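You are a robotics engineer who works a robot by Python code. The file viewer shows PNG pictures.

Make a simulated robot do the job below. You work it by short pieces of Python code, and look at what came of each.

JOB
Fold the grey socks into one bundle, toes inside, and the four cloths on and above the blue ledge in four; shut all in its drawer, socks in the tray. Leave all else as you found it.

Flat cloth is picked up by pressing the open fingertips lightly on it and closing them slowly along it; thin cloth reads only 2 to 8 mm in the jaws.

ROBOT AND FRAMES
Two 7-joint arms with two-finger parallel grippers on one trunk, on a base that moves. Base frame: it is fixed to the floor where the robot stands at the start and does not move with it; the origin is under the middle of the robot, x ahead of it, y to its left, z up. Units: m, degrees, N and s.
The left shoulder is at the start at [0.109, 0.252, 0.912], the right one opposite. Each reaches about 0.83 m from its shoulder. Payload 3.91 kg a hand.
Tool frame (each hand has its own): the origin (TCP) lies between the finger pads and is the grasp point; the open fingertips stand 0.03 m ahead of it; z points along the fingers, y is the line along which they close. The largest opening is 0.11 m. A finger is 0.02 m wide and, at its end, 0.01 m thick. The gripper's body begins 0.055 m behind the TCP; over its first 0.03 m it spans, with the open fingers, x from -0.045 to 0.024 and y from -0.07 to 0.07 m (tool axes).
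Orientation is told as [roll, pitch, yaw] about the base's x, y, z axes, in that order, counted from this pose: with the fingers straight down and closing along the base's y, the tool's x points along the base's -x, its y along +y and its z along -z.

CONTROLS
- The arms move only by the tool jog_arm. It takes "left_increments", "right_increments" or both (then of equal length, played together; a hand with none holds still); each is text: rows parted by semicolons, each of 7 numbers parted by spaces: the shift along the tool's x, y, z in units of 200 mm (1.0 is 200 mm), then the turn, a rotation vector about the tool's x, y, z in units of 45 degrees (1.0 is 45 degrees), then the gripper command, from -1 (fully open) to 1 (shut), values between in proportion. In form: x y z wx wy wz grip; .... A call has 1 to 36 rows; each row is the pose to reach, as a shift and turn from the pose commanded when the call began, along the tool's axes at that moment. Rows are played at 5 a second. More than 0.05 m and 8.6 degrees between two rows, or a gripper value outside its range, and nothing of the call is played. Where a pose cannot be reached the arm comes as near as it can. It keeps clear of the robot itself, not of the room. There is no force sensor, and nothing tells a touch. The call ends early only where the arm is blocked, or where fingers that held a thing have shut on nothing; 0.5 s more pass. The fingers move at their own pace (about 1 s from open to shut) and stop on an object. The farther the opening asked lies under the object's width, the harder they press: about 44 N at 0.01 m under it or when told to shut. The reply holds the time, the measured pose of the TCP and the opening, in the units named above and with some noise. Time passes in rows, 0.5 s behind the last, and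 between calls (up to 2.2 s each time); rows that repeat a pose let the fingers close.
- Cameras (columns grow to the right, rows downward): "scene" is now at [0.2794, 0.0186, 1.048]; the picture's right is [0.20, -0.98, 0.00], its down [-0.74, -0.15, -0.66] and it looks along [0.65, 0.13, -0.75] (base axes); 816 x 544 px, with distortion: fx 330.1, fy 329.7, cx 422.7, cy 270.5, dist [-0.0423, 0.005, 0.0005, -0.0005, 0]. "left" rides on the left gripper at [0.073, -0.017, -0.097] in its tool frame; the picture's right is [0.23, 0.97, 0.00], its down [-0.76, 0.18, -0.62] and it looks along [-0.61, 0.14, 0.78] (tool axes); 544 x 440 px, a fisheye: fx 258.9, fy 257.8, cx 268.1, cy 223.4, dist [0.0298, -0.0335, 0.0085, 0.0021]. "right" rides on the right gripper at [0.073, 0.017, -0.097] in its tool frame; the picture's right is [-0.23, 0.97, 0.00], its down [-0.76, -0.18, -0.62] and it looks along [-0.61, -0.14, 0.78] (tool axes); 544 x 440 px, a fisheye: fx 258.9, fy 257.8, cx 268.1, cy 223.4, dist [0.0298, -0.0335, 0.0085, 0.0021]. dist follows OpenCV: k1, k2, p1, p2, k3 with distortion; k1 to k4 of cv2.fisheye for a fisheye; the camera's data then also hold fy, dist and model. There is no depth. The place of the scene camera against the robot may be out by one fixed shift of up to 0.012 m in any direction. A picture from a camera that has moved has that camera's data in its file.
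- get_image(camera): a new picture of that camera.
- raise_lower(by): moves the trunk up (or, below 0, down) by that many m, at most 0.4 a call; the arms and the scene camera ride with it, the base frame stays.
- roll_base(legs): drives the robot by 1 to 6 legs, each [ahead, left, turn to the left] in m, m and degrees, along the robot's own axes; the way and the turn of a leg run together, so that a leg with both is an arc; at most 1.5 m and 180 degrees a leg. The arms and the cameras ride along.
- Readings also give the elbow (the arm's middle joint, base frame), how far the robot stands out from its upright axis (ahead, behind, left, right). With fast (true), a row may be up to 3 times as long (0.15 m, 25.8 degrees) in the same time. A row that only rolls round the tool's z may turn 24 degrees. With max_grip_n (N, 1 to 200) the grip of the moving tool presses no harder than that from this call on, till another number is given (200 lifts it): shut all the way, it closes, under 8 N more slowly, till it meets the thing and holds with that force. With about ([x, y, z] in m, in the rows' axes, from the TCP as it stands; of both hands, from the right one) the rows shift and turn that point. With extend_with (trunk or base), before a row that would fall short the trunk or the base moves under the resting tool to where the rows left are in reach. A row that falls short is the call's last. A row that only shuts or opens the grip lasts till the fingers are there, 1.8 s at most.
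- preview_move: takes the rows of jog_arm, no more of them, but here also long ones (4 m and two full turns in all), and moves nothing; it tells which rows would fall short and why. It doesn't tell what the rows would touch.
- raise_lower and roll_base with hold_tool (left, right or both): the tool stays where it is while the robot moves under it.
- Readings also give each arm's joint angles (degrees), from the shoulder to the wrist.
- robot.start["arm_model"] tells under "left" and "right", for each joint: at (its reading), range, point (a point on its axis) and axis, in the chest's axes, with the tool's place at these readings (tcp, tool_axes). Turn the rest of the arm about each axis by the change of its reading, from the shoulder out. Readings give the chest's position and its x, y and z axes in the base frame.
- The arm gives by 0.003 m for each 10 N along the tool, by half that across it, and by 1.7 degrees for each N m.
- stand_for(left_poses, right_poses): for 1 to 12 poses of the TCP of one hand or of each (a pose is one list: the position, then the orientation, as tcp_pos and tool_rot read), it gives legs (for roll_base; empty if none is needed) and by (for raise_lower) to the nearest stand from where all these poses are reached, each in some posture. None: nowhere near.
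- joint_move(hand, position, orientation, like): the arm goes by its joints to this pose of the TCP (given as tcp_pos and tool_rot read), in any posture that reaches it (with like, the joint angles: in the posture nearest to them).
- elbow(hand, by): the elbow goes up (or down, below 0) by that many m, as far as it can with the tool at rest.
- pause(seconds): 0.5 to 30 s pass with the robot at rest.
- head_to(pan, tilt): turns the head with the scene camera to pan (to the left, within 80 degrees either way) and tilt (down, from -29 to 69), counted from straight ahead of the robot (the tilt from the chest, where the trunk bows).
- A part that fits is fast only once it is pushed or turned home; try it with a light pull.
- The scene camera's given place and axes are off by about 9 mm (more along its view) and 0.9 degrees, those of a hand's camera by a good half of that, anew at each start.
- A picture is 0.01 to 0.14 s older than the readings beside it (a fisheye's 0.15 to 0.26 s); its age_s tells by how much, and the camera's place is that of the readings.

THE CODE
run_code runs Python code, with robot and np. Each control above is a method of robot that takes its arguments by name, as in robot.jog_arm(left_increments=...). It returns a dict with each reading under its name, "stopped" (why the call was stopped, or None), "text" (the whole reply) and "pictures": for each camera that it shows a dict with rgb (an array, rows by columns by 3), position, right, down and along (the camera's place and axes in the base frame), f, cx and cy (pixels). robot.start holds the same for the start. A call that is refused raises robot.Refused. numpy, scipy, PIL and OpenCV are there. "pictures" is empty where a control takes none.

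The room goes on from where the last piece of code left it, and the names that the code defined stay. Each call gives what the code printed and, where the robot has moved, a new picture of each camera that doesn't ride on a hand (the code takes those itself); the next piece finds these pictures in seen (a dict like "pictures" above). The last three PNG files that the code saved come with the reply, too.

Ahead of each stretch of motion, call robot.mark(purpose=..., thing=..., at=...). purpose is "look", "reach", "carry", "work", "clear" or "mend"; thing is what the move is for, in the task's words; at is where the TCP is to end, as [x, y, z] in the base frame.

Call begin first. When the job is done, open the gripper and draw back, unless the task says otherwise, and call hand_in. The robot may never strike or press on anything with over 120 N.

Request:
begin()

```text
The code runs in /workdir/runs/start0.
time: 0.0
left_tcp_pos: [0.4087, 0.4272, 0.8577]
left_tool_rot: [0.1, 0.0, -0.2]
left_opening: 0.1099
left_joint angles: [153.6, 84.5, -88.5, 119.9, 104.7, -109.9, 37.8]
left_elbow: [0.165, 0.58, 0.9359]
right_tcp_pos: [0.5545, -0.0267, 0.9223]
right_tool_rot: [0.2, -0.3, -0.3]
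right_opening: 0.1099
right_joint angles: [154.8, 12.3, -89.9, 77.4, -68.0, 99.8, -112.6]
right_elbow: [0.411, -0.293, 1.0479]
trunk travel left (down, up): [-0.173, 0.341]
robot x, y, heading: [-0.001, -0.0001, -0.1]
stands out: [0.6, 0.32, 0.65, 0.36]
chest position: [0.0937, 0.0003, 0.9246]
chest axes: [[0.7597, 0.0, -0.6503], [0.0, 1.0, 0.0], [0.6503, 0.0, 0.7597]]
head pan, tilt: [11.3, 48.8]
at 0 s; pictures: scene
```

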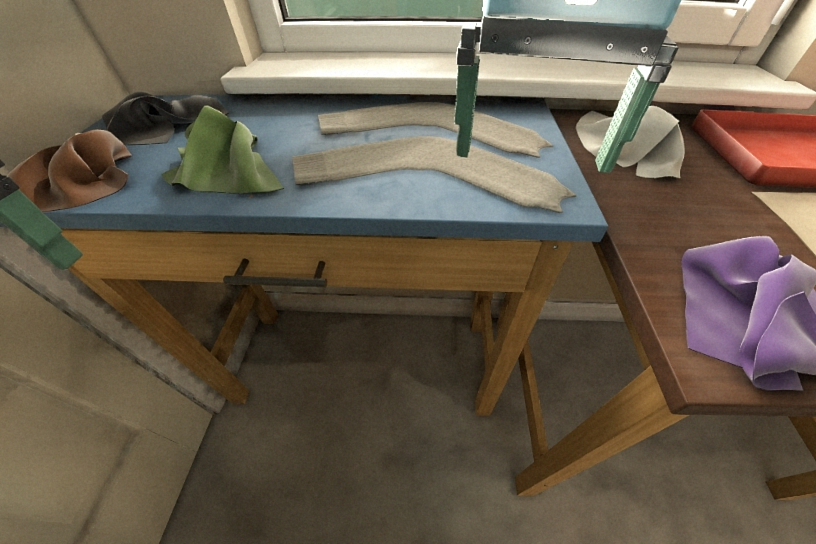

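```python
import json
print(robot.start.keys())
for k,v in robot.start.items():
    if k not in('pictures',): print(k, v)
p=robot.start['pictures']['scene']
print({k:v for k,v in p.items() if k!='rgb'})
from PIL import Image
Image.fromarray(p['rgb']).resize((1632,1088),Image.LANCZOS).save('s0.png')
print([m for m in dir(robot) if not m.startswith('_')])
```

```text
dict_keys(['stopped', 'text', 'time', 'left_tcp_pos', 'left_tool_rot', 'left_opening', 'left_joint angles', 'left_elbow', 'right_tcp_pos', 'right_tool_rot', 'right_opening', 'right_joint angles', 'right_elbow', 'trunk travel left (down, up)', 'robot x, y, heading', 'stands out', 'chest position', 'chest axes', 'head pan, tilt', 'pictures', 'arm_model'])
stopped None
text time: 0.0
left_tcp_pos: [0.4087, 0.4272, 0.8577]
left_tool_rot: [0.1, 0.0, -0.2]
left_opening: 0.1099
left_joint angles: [153.6, 84.5, -88.5, 119.9, 104.7, -109.9, 37.8]
left_elbow: [0.165, 0.58, 0.9359]
right_tcp_pos: [0.5545, -0.0267, 0.9223]
right_tool_rot: [0.2, -0.3, -0.3]
right_opening: 0.1099
right_joint angles: [154.8, 12.3, -89.9, 77.4, -68.0, 99.8, -112.6]
right_elbow: [0.411, -0.293, 1.0479]
trunk travel left (down, up): [-0.173, 0.341]
robot x, y, heading: [-0.001, -0.0001, -0.1]
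stands out: [0.6, 0.32, 0.65, 0.36]
chest position: [0.0937, 0.0003, 0.9246]
chest axes: [[0.7597, 0.0, -0.6503], [0.0, 1.0, 0.0], [0.6503, 0.0, 0.7597]]
head pan, tilt: [11.3, 48.8]
time 0.0
left_tcp_pos [0.4087, 0.4272, 0.8577]
left_tool_rot [0.1, 0.0, -0.2]
left_opening 0.1099
left_joint angles [153.6, 84.5, -88.5, 119.9, 104.7, -109.9, 37.8]
left_elbow [0.165, 0.58, 0.9359]
right_tcp_pos [0.5545, -0.0267, 0.9223]
right_tool_rot [0.2, -0.3, -0.3]
right_opening 0.1099
right_joint angles [154.8, 12.3, -89.9, 77.4, -68.0, 99.8, -112.6]
right_elbow [0.411, -0.293, 1.0479]
trunk travel left (down, up) [-0.173, 0.341]
robot x, y, heading [-0.001, -0.0001, -0.1]
stands out [0.6, 0.32, 0.65, 0.36]
chest position [0.0937, 0.0003, 0.9246]
chest axes [[0.7597, 0.0, -0.6503], [0.0, 1.0, 0.0], [0.6503, 0.0, 0.7597]]
head pan, tilt [11.3, 48.8]
arm_model {'left': {'at': [153.61, 84.54, -88.54, 119.92, 104.66, -109.91, 37.81], 'range': [[-66.0, 170.0], [-23.0, 147.0], [-147.0, 147.0], [2.0, 144.0], [-164.0, 164.0], [-115.0, 115.0], [-172.0, 172.0]], 'point': [[0.02, 0.182, 0.0], [0.02, 0.252, 0.0], [0.0242, 0.3514, 0.0085], [0.0467, 0.5804, 0.0555], [0.0877, 0.548, 0.1439], [0.1593, 0.427, 0.2985], [0.195, 0.4271, 0.2567]], 'axis': [[0.0, -1.0, 0.0], [-0.8958, 0.0, 0.4445], [-0.0423, -0.9955, -0.0853], [0.9068, -0.0024, -0.4217], [-0.3425, 0.5791, -0.7398], [-0.4674, -0.7881, -0.4005], [-0.6497, -0.001, 0.7602]], 'slides': [False, False, False, False, False, False, False], 'tcp': [0.2827, 0.4272, 0.154], 'tool_axes': [[-0.7602, 0.0032, -0.6497], [0.0018, 1.0, 0.0028], [0.6497, 0.001, -0.7602]]}, 'right': {'at': [154.79, 12.27, -89.86, 77.42, -67.99, 99.78, -112.61], 'range': [[-66.0, 170.0], [-23.0, 147.0], [-147.0, 147.0], [2.0, 144.0], [-164.0, 164.0], [-115.0, 115.0], [-172.0, 172.0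]], 'point': [[0.02, -0.182, 0.0], [0.02, -0.252, 0.0], [0.0616, -0.2732, 0.0883], [0.1612, -0.2934, 0.3], [0.1902, -0.2168, 0.3621], [0.2271, -0.0273, 0.4417], [0.2631, -0.0271, 0.4001]], 'axis': [[0.0, -1.0, 0.0], [0.9047, 0.0, -0.4259], [0.4162, -0.2125, 0.8841], [-0.905, -0.0024, 0.4255], [0.1768, 0.9074, 0.3812], [-0.698, 0.3887, -0.6014], [0.6538, 0.0032, -0.7567]], 'slides': [False, False, False, False, False, False, False], 'tcp': [0.3513, -0.0266, 0.298], 'tool_axes': [[-0.7567, 0.0046, -0.6538], [0.0014, 1.0, 0.0055], [0.6538, 0.0032, -0.7567]]}}
{'position': array([0.2794, 0.0186, 1.048 ]), 'right': array([ 0.1968, -0.9805,  0.    ]), 'down': array([-0.7379, -0.1481, -0.6584]), 'along': array([ 0.6455,  0.1295, -0.7527]), 'f': 330.1, 'cx': 422.7, 'cy': 270.5, 'fy': 329.7, 'dist': array([-0.0423,  0.005 ,  0.0005, -0.0005,  0.    ]), 'model': 'radial', 'age_s': 0.037}
['Refused', 'start']
at 0 s; pictures: s0.png
```

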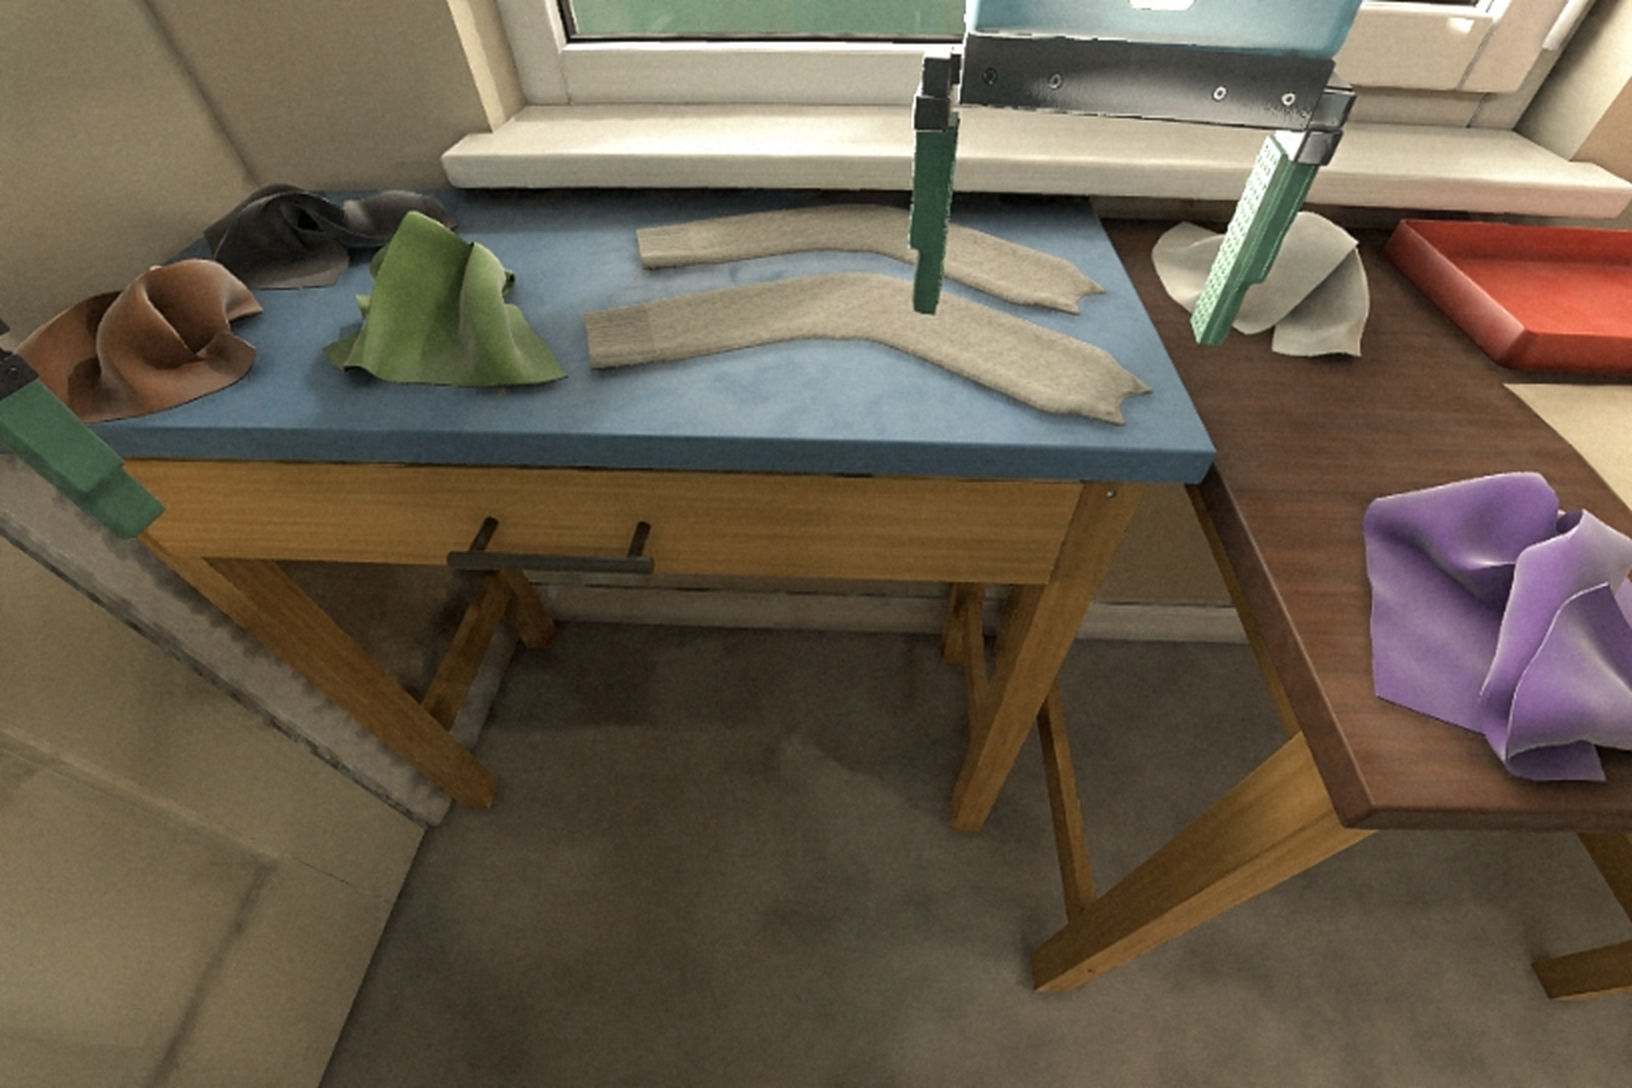

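```python
import cv2
from PIL import Image
def save(rgb,name,scale=1):
    im=Image.fromarray(rgb)
    if scale!=1: im=im.resize((int(im.width*scale),int(im.height*scale)),Image.LANCZOS)
    im.save(name)
S0=robot.start['pictures']['scene']
L0=robot.get_image(camera='left')['pictures']['left']
R0=robot.get_image(camera='right')['pictures']['right']
save(L0['rgb'],'l0.png',2); save(R0['rgb'],'r0.png',2)
print({k:v for k,v in L0.items() if k!='rgb'})
robot.mark(purpose='look',thing='the cloths on and above the blue ledge',at=[0.5545,-0.0267,0.9223])
r=robot.head_to(pan=30,tilt=12)
print(r['text'])
S1=r['pictures'].get('scene')
```

```text
{'position': array([0.3359, 0.4107, 0.9555]), 'right': array([-0.2244,  0.9745,  0.0023]), 'down': array([0.7629, 0.1741, 0.6227]), 'along': array([ 0.6063,  0.1414, -0.7825]), 'f': 258.9, 'cx': 268.1, 'cy': 223.4, 'fy': 257.8, 'dist': array([ 0.0298, -0.0335,  0.0085,  0.0021]), 'model': 'fisheye', 'age_s': 0.229}
time: 1.4
left_tcp_pos: [0.4087, 0.4272, 0.8577]
left_tool_rot: [0.1, 0.0, -0.2]
left_opening: 0.1099
left_joint angles: [153.6, 84.5, -88.5, 119.9, 104.7, -109.9, 37.8]
left_elbow: [0.165, 0.58, 0.9359]
right_tcp_pos: [0.5545, -0.0267, 0.9224]
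right_tool_rot: [0.2, -0.3, -0.3]
right_opening: 0.1099
right_joint angles: [154.8, 12.3, -89.9, 77.4, -68.0, 99.8, -112.6]
right_elbow: [0.411, -0.293, 1.0479]
trunk travel left (down, up): [-0.173, 0.341]
robot x, y, heading: [-0.001, -0.0001, -0.1]
stands out: [0.6, 0.32, 0.65, 0.36]
chest position: [0.0937, 0.0003, 0.9246]
chest axes: [[0.7597, 0.0, -0.6503], [0.0, 1.0, 0.0], [0.6503, 0.0, 0.7597]]
head pan, tilt: [29.9, 12.0]
at 1 s; pictures: scene, l0.png, r0.png
```

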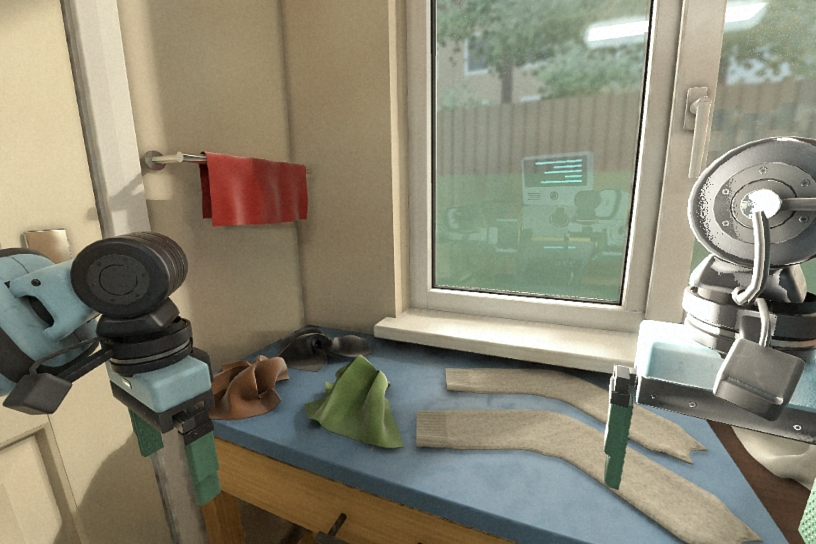

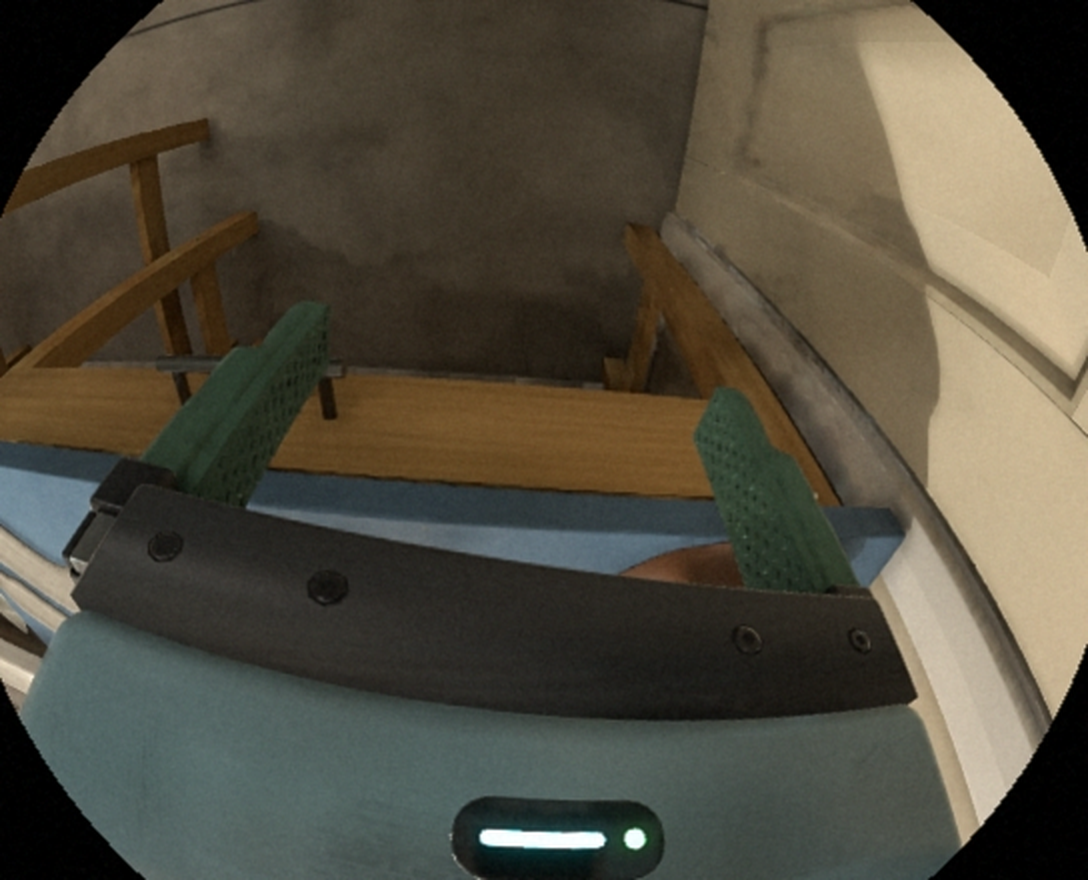

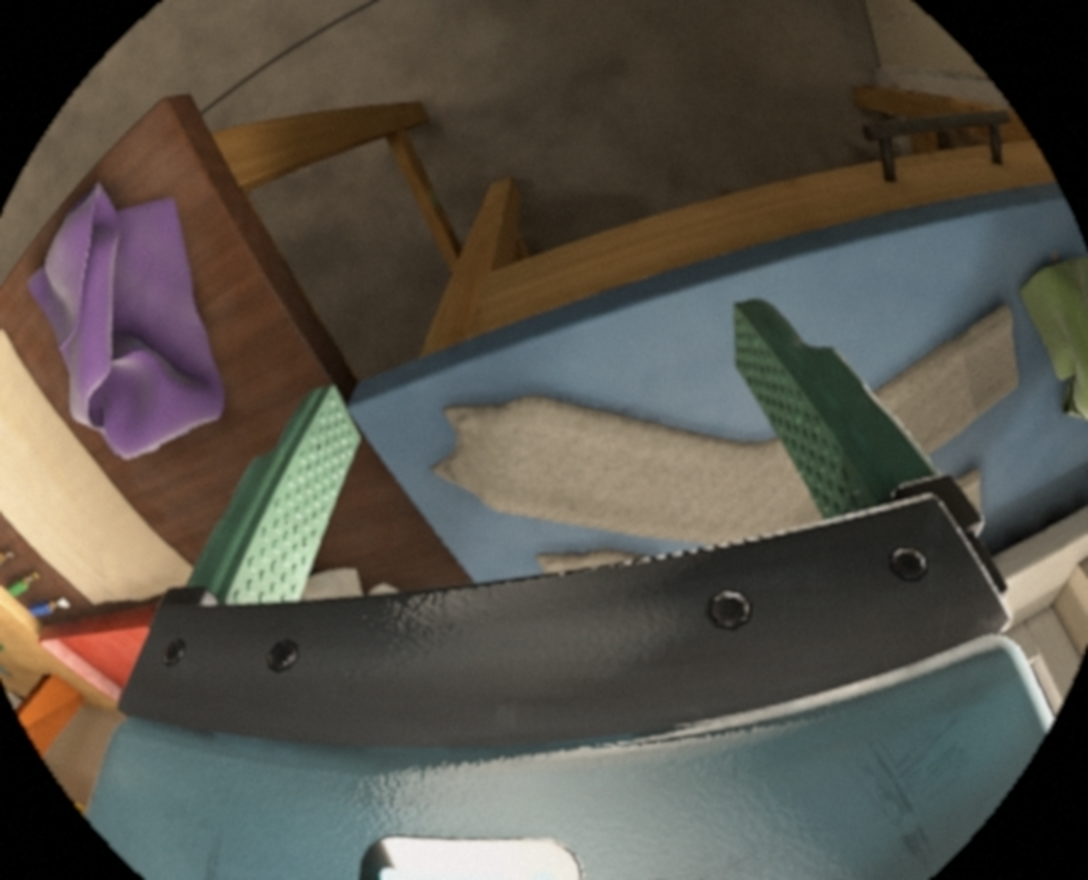

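```python
src = r'''
import numpy as np, cv2
from PIL import Image, ImageDraw
from scipy.spatial.transform import Rotation as Rot
def Kof(p): return np.array([[p['f'],0,p['cx']],[0,p['fy'],p['cy']],[0,0,1.]])
def Rof(p): return np.array([p['right'],p['down'],p['along']],float)  # rows
def ray(p,u,v):
    pts=np.array([[[u,v]]],float)
    if p['model']=='fisheye':
        x=(u-p['cx'])/p['f']; y=(v-p['cy'])/p['fy']; td=np.hypot(x,y); k=p['dist']; t=td
        for _ in range(30):
            f=t*(1+k[0]*t**2+k[1]*t**4+k[2]*t**6+k[3]*t**8)-td
            df=1+3*k[0]*t**2+5*k[1]*t**4+7*k[2]*t**6+9*k[3]*t**8
            t-=f/df
        s=np.sin(t)/max(td,1e-9); d=np.array([x*s,y*s,np.cos(t)])
    else:
        q=cv2.undistortPointsIter(pts,Kof(p),np.array(p['dist'],float),None,None,(3,100,1e-9))[0,0]
        d=np.array([q[0],q[1],1.])
    d=Rof(p).T@d
    return np.array(p['position'],float), d/np.linalg.norm(d)
def proj(p,P):
    P=np.atleast_2d(np.array(P,float)); c=(P-p['position'])@Rof(p).T
    if p['model']=='fisheye':
        r=np.hypot(c[:,0],c[:,1]); t=np.arctan2(r,c[:,2]); k=p['dist']
        td=t*(1+k[0]*t**2+k[1]*t**4+k[2]*t**6+k[3]*t**8); s=td/np.maximum(r,1e-9)
        uv=np.stack([p['f']*c[:,0]*s+p['cx'],p['fy']*c[:,1]*s+p['cy']],1)
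        uv[t>1.45]=-1e4
    else:
        z=np.maximum(c[:,2],1e-6); x=c[:,0]/z; y=c[:,1]/z; r2=x*x+y*y; k=p['dist']
        rad=1+k[0]*r2+k[1]*r2**2+k[4]*r2**3
        xd=x*rad+2*k[2]*x*y+k[3]*(r2+2*x*x); yd=y*rad+k[2]*(r2+2*y*y)+2*k[3]*x*y
        uv=np.stack([p['f']*xd+p['cx'],p['fy']*yd+p['cy']],1)
        uv[(c[:,2]<0.01)|(r2>6)]=-1e4
    return uv
def onz(p,u,v,z):
    o,d=ray(p,u,v); return o+d*(z-o[2])/d[2]
def onplane(p,u,v,ax,val):
    o,d=ray(p,u,v); return o+d*(val-o[ax])/d[ax]
def tri(*obs):
    A=np.zeros((3,3)); b=np.zeros(3); rs=[]
    for p,u,v in obs:
        o,d=ray(p,u,v); M=np.eye(3)-np.outer(d,d); A+=M; b+=M@o; rs.append((o,d))
    X=np.linalg.solve(A,b)
    err=[float(np.linalg.norm(np.cross(X-o,d))) for o,d in rs]
    return X.round(4),np.round(err,4)
def save(rgb,name,scale=1):
    im=Image.fromarray(rgb)
    if scale!=1: im=im.resize((int(im.width*scale),int(im.height*scale)),Image.LANCZOS)
    im.save(name)
def crop(p,box,name,scale=4,gain=1.0,step=20,marks=None):
    rgb=p['rgb'] if isinstance(p,dict) else p
    x0,y0,x1,y1=box
    a=rgb[y0:y1,x0:x1].astype(float)
    if gain!=1: a=255*(a/255)**(1/gain)
    im=Image.fromarray(np.clip(a,0,255).astype(np.uint8)); im=im.resize((im.width*scale,im.height*scale),Image.BICUBIC)
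    d=ImageDraw.Draw(im)
    if step:
      for x in range((x0//step+1)*step,x1,step):
        X=(x-x0+.5)*scale; d.line([(X,0),(X,8)],fill=(255,255,0)); d.text((X+2,8),str(x),fill=(255,255,0))
        for y in range((y0//step+1)*step,y1,step):
            Y=(y-y0+.5)*scale; d.point([(X,Y),(X+1,Y),(X,Y+1),(X+1,Y+1)],fill=(255,255,0))
      for y in range((y0//step+1)*step,y1,step):
        Y=(y-y0+.5)*scale; d.line([(0,Y),(8,Y)],fill=(255,255,0)); d.text((10,Y-5),str(y),fill=(255,255,0))
    if marks is not None:
        for u,v in proj(p,marks):
            X=(u-x0+.5)*scale;Y=(v-y0+.5)*scale
            d.ellipse([X-4,Y-4,X+4,Y+4],outline=(255,0,255),width=2)
    im.save(name); return im
def topview(p,z,xr,yr,name=None,res=0.001,gain=1.0,grid=0.05,marks=None):
    # picture up = +x, picture left = +y
    xs=np.arange(xr[1],xr[0],-res); ys=np.arange(yr[1],yr[0],-res)
    X,Y=np.meshgrid(xs,ys,indexing='ij')
    uv=proj(p,np.stack([X.ravel(),Y.ravel(),np.full(X.size,z)],1)).astype(np.float32)
    a=cv2.remap(p['rgb'],uv[:,0].reshape(X.shape),uv[:,1].reshape(X.shape),cv2.INTER_CUBIC)
    if gain!=1: a=(255*(a/255.)**(1/gain)).astype(np.uint8)
    if name is None: return a
    im=Image.fromarray(a); d=ImageDraw.Draw(im,'RGBA')
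    if grid:
      for x in np.arange(np.ceil(xr[0]/grid)*grid,xr[1],grid):
        r=(xr[1]-x)/res; d.line([(0,r),(im.width,r)],fill=(255,255,0,60)); d.text((2,r-11),'%.2f'%x,fill=(255,255,0,255))
      for y in np.arange(np.ceil(yr[0]/grid)*grid,yr[1],grid):
        c=(yr[1]-y)/res; d.line([(c,0),(c,im.height)],fill=(255,255,0,60)); d.text((c+2,2),'%.2f'%y,fill=(255,255,0,255))
    if marks is not None:
        for m in marks:
            c=(yr[1]-m[1])/res; r=(xr[1]-m[0])/res; d.ellipse([c-4,r-4,c+4,r+4],outline=(255,0,255,255),width=2)
    im.save(name); return im
'''
open('geo.py','w').write(src); exec(src)
np.set_printoptions(precision=4,suppress=True)
S1=seen['scene']
print({k:v for k,v in S1.items() if k!='rgb'})
crop(S1,(120,120,420,460),'a.png',4,1.3)
crop(S0,(0,70,320,320),'b.png',4,1.3)
crop(S0,(280,70,640,320),'c.png',4,1.3)
```

```text
{'position': array([0.2887, 0.0586, 1.1186]), 'right': array([ 0.499 , -0.8666,  0.    ]), 'down': array([-0.1803, -0.1038, -0.9781]), 'along': array([ 0.8476,  0.4881, -0.2081]), 'f': 330.1, 'cx': 422.7, 'cy': 270.5, 'fy': 329.7, 'dist': array([-0.0423,  0.005 ,  0.0005, -0.0005,  0.    ]), 'model': 'radial', 'age_s': 0.029}
at 1 s; pictures: a.png, b.png, c.png
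```

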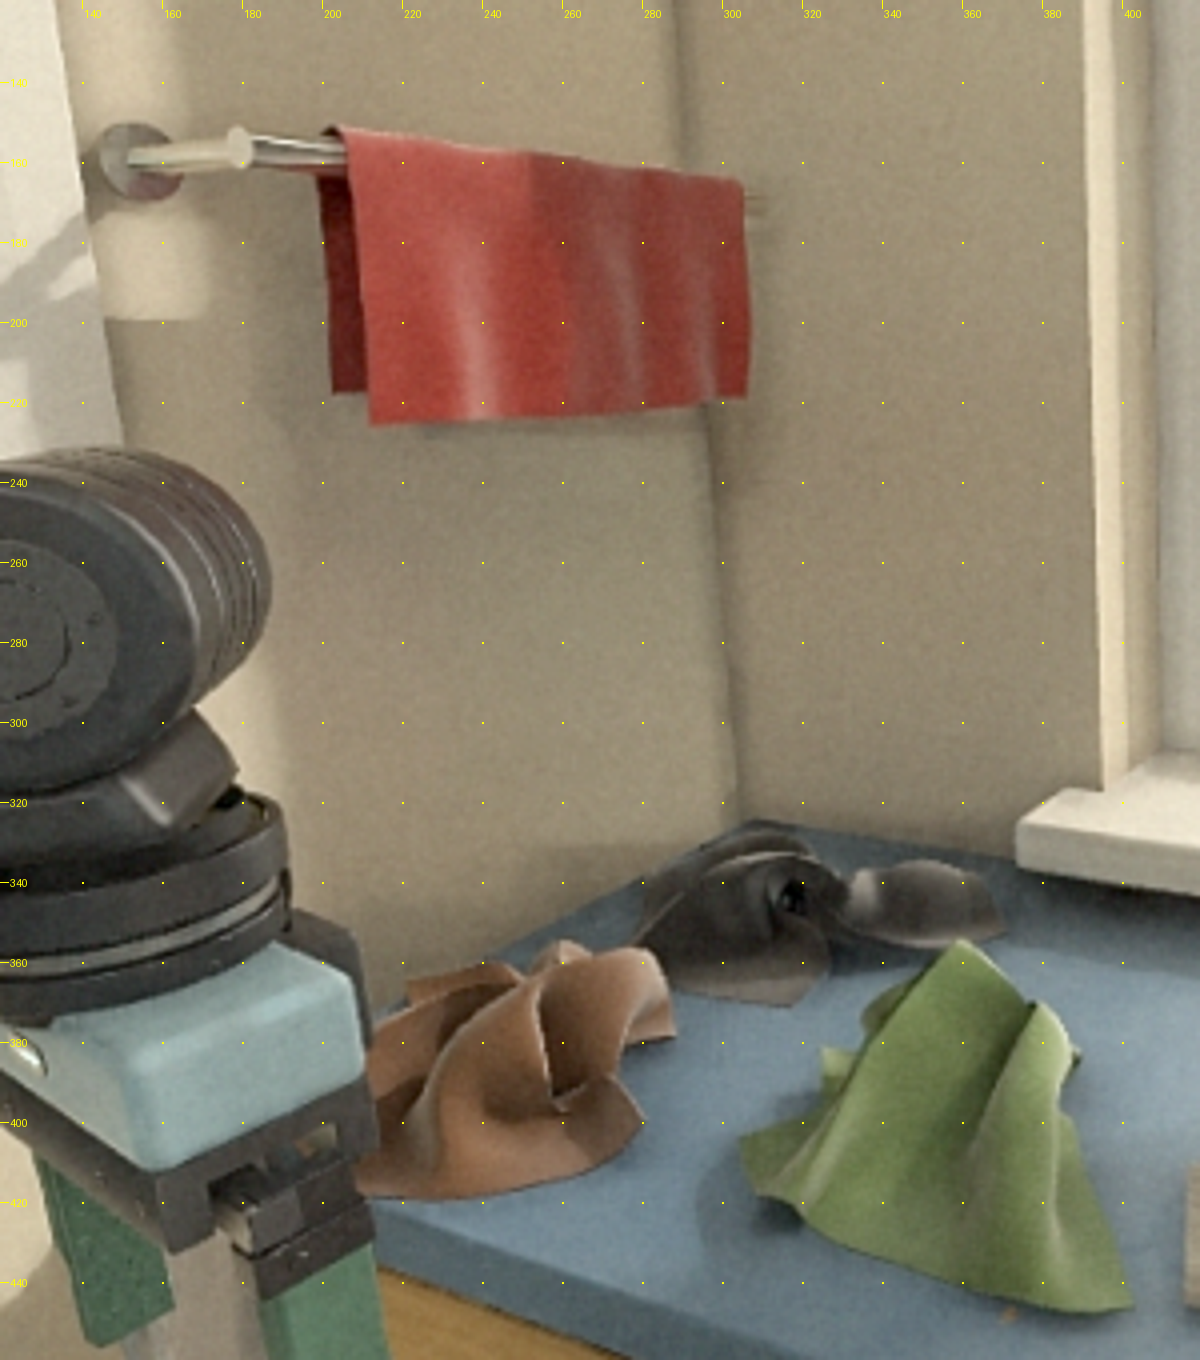

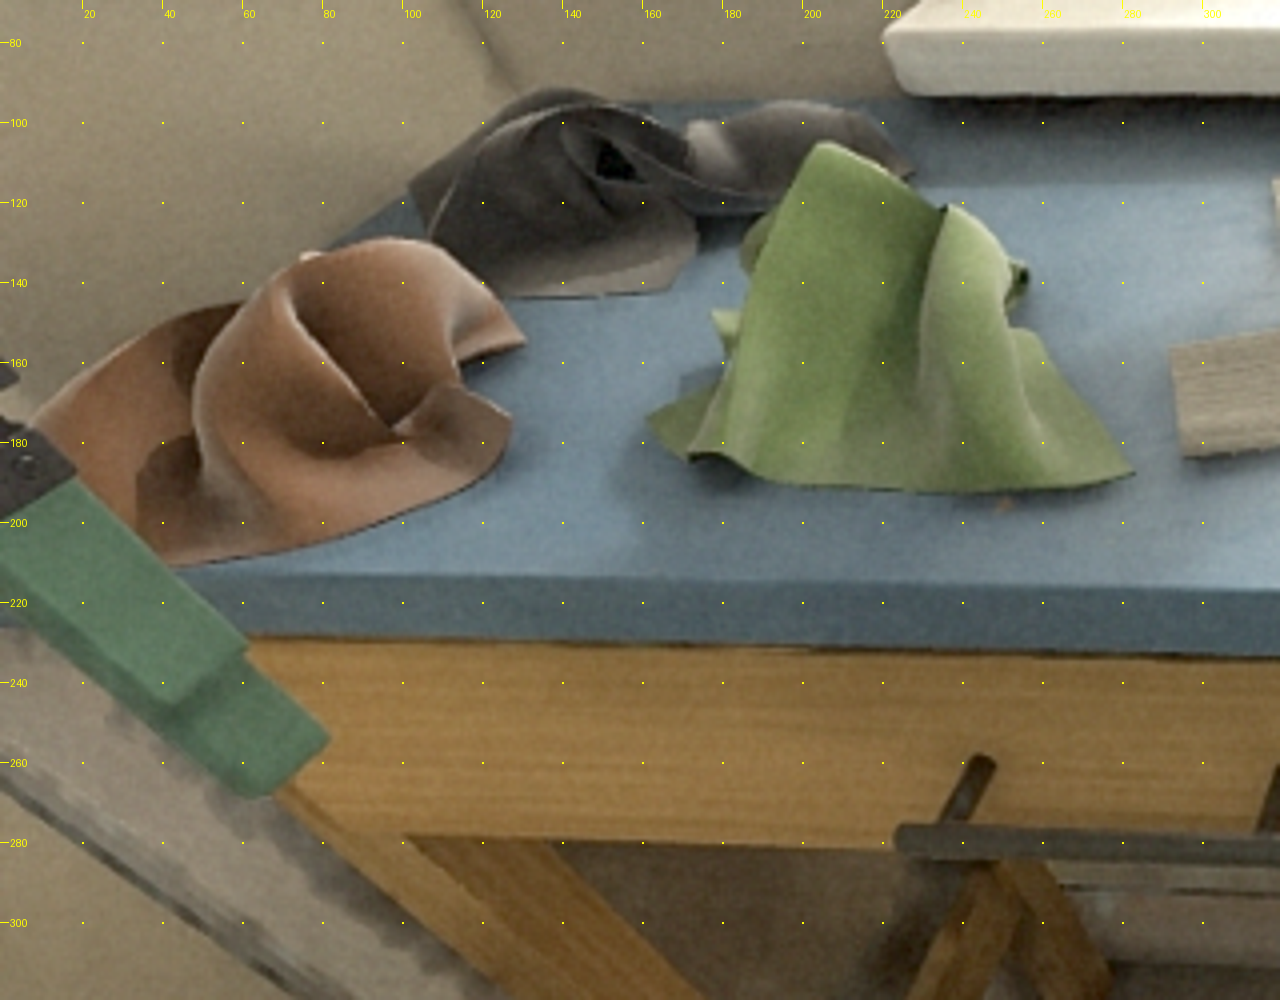

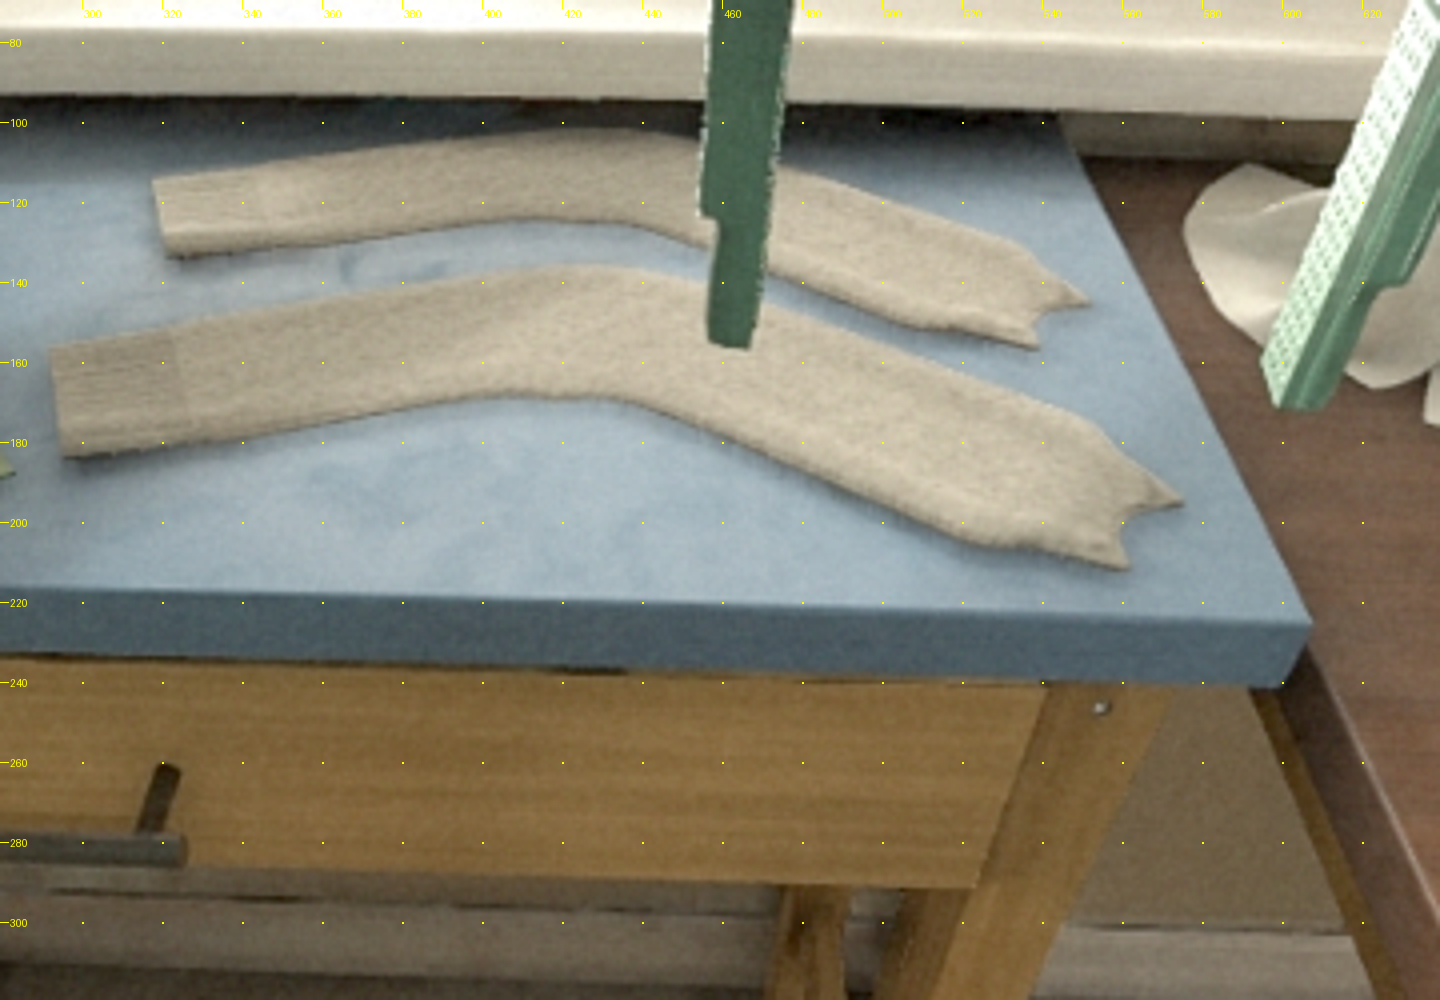

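```python
crop(R0,(150,130,350,310),'a.png',6,1.3)
crop(R0,(400,30,544,250),'b.png',6,1.5)
crop(L0,(60,140,480,320),'c.png',3,1.5)
```

```text
at 1 s; pictures: a.png, b.png, c.png
```

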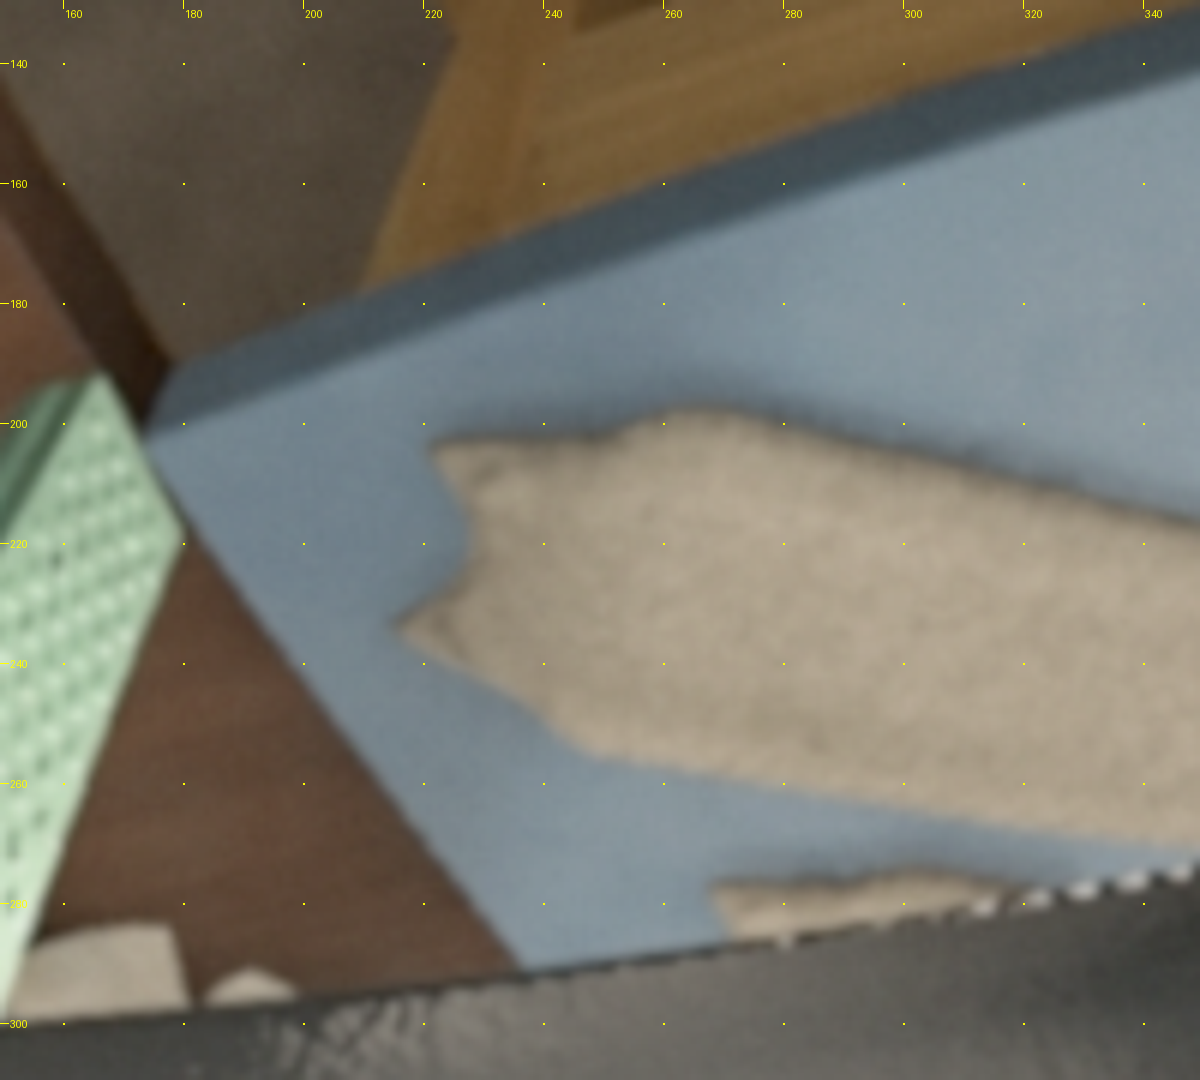

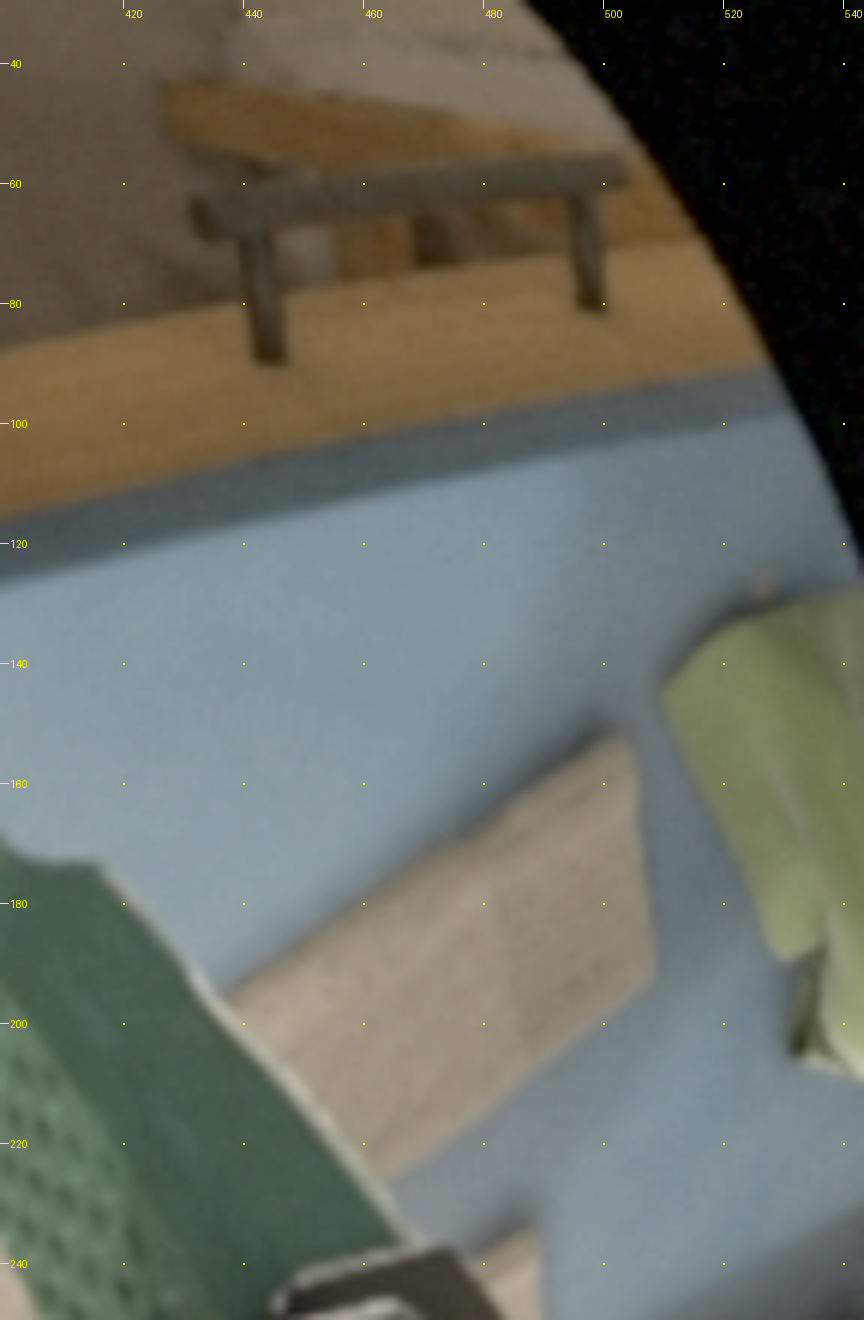

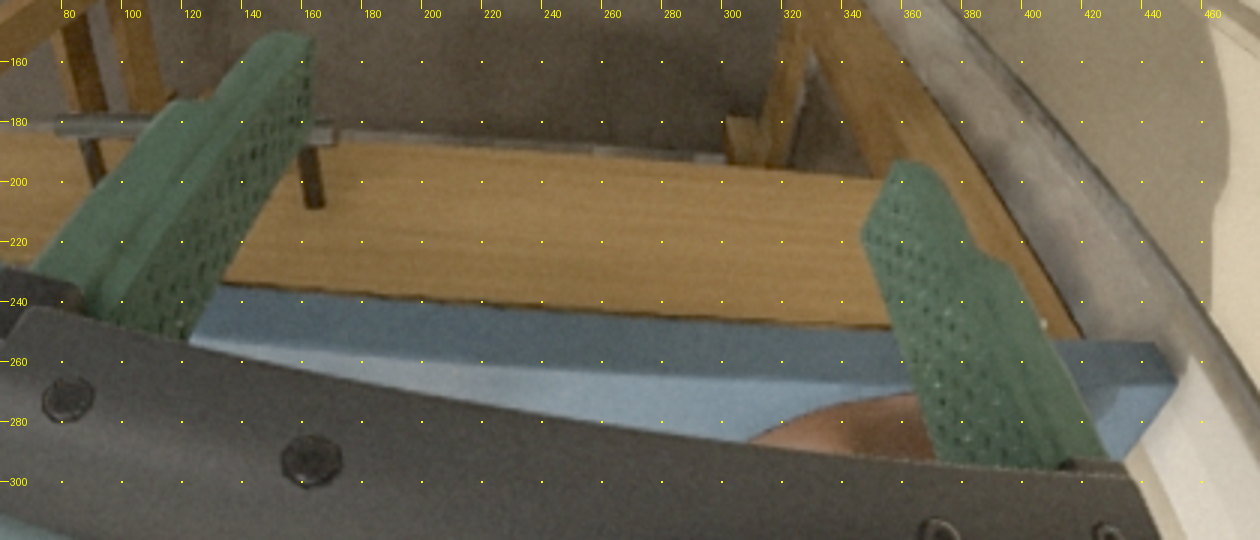

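```python
print('ledge corner',tri((S0,607,224.5),(R0,174,202.5)))
print('toe a',tri((S0,561.5,211.5),(R0,221,204)))
print('toe b',tri((S0,575,195),(R0,215,234)))
print('toe c',tri((S0,539,156),(R0,267.5,277)))
print('cuff a',tri((S0,295,183),(R0,503.5,152)), tri((S0,295,183),(S1,416.5,445)))
print('cuff b',tri((S0,292,156.5),(R0,508.5,192)))
print('green corner',tri((S0,283,187.5),(R0,509.5,144)),tri((S0,283,187.5),(S1,402.5,445.5)))
print('speck',tri((S0,250.5,195.5),(R0,527,127)),tri((S0,250.5,195.5),(S1,371.5,448)))
print('post L',tri((S0,245,260),(R0,498,80),(L0,164,207)),tri((R0,498,80),(L0,164,207)))
print('post R',tri((S0,321,262),(R0,444,88.5)))
print('bar L',tri((S0,223.5,279.5),(R0,504,57.5),(L0,171,183.5)),tri((R0,504,57.5),(L0,171,183.5)))
print('bar R',tri((S0,325,282),(R0,433,66),(L0,78,181.5)),tri((R0,433,66),(L0,78,181.5)))
print('green top',tri((S0,205,105),(S1,360,354.5)))
print('brown corner',tri((S0,130.5,155),(S1,288,378.5)))
for n,(u,v) in dict(legFL=(240,403),legFR=(484,414),tableleg=(521,494),doorpost=(217,412)).items(): print(n,onz(S0,u,v,0))
```

```text
ledge corner (array([ 0.5978, -0.1336,  0.8057]), array([0.0028, 0.0028]))
toe a (array([ 0.6136, -0.0858,  0.8035]), array([0.0038, 0.0038]))
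toe b (array([ 0.6477, -0.1045,  0.8063]), array([0.0042, 0.0042]))
toe c (array([ 0.7346, -0.0648,  0.8054]), array([0.0051, 0.0051]))
cuff a (array([0.6168, 0.2611, 0.7933]), array([0.0011, 0.0011])) (array([0.6079, 0.2534, 0.8022]), array([0.0015, 0.0015]))
cuff b (array([0.6881, 0.3026, 0.7883]), array([0.001, 0.001]))
green corner (array([0.6082, 0.2753, 0.7899]), array([0.0014, 0.0014])) (array([0.6107, 0.2768, 0.7899]), array([0.0008, 0.0008]))
speck (array([0.5859, 0.3118, 0.788 ]), array([0.0012, 0.0012])) (array([0.5839, 0.3092, 0.7917]), array([0.0008, 0.0008]))
post L (array([0.5383, 0.3258, 0.7068]), array([0.0037, 0.003 , 0.0052])) (array([0.5384, 0.3249, 0.704 ]), array([0.0037, 0.0037]))
post R (array([0.5571, 0.2174, 0.7072]), array([0.003, 0.003]))
bar L (array([0.5005, 0.3357, 0.7085]), array([0.0018, 0.0038, 0.0048])) (array([0.5007, 0.3351, 0.7071]), array([0.0042, 0.0042]))
bar R (array([0.5223, 0.198 , 0.7064]), array([0.0041, 0.0027, 0.0055])) (array([0.5219, 0.1966, 0.7036]), array([0.0036, 0.0036]))
green top (array([0.6798, 0.4072, 0.864 ]), array([0.0013, 0.0013]))
brown corner (array([0.6414, 0.5516, 0.7955]), array([0.001, 0.001]))
legFL [0.518  0.6558 0.    ]
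legFR [ 0.6399 -0.1015  0.    ]
tableleg [ 0.4477 -0.2172  0.    ]
doorpost [0.477  0.7121 0.    ]
at 1 s; pictures: none, as the robot has not moved
```

```python
for uv in [(213,415),(160,543),(185,485)]: print('door foot',onz(S0,*uv,0))
for uv in [(290,311),(470,317),(600,320)]: print('wall foot',onz(S0,*uv,0))
topview(S0,0.797,(0.25,1.05),(-0.5,0.85),'a.png',res=0.001,gain=1.3)
def Rtool(rpy):
    R0_=np.diag([-1.,1,-1])
    return Rot.from_euler('xyz',rpy,degrees=True).as_matrix()@R0_
def tips(pos,rpy,op=0.11):
    R=Rtool(rpy); P=[]
    for s in(-1,1):
        for x in(-.01,.01):
            for y in(op/2,op/2+.01): P.append(np.array(pos)+R@np.array([x,s*y,.03]))
    return np.array(P)
TR=tips(robot.start['right_tcp_pos'],robot.start['right_tool_rot']); TL=tips(robot.start['left_tcp_pos'],robot.start['left_tool_rot'])
crop(S0,(430,110,650,200),'b.png',6,1.3,marks=TR)
crop(R0,(120,120,440,260),'c.png',4,1.3,marks=TR)
```

```text
door foot [0.4661 0.7192 0.    ]
door foot [0.1528 0.668  0.    ]
door foot [0.2801 0.6856 0.    ]
wall foot [0.8758 0.6569 0.    ]
wall foot [ 0.9851 -0.0213  0.    ]
wall foot [ 1.0665 -0.5061  0.    ]
at 1 s; pictures: a.png, b.png, c.png
```

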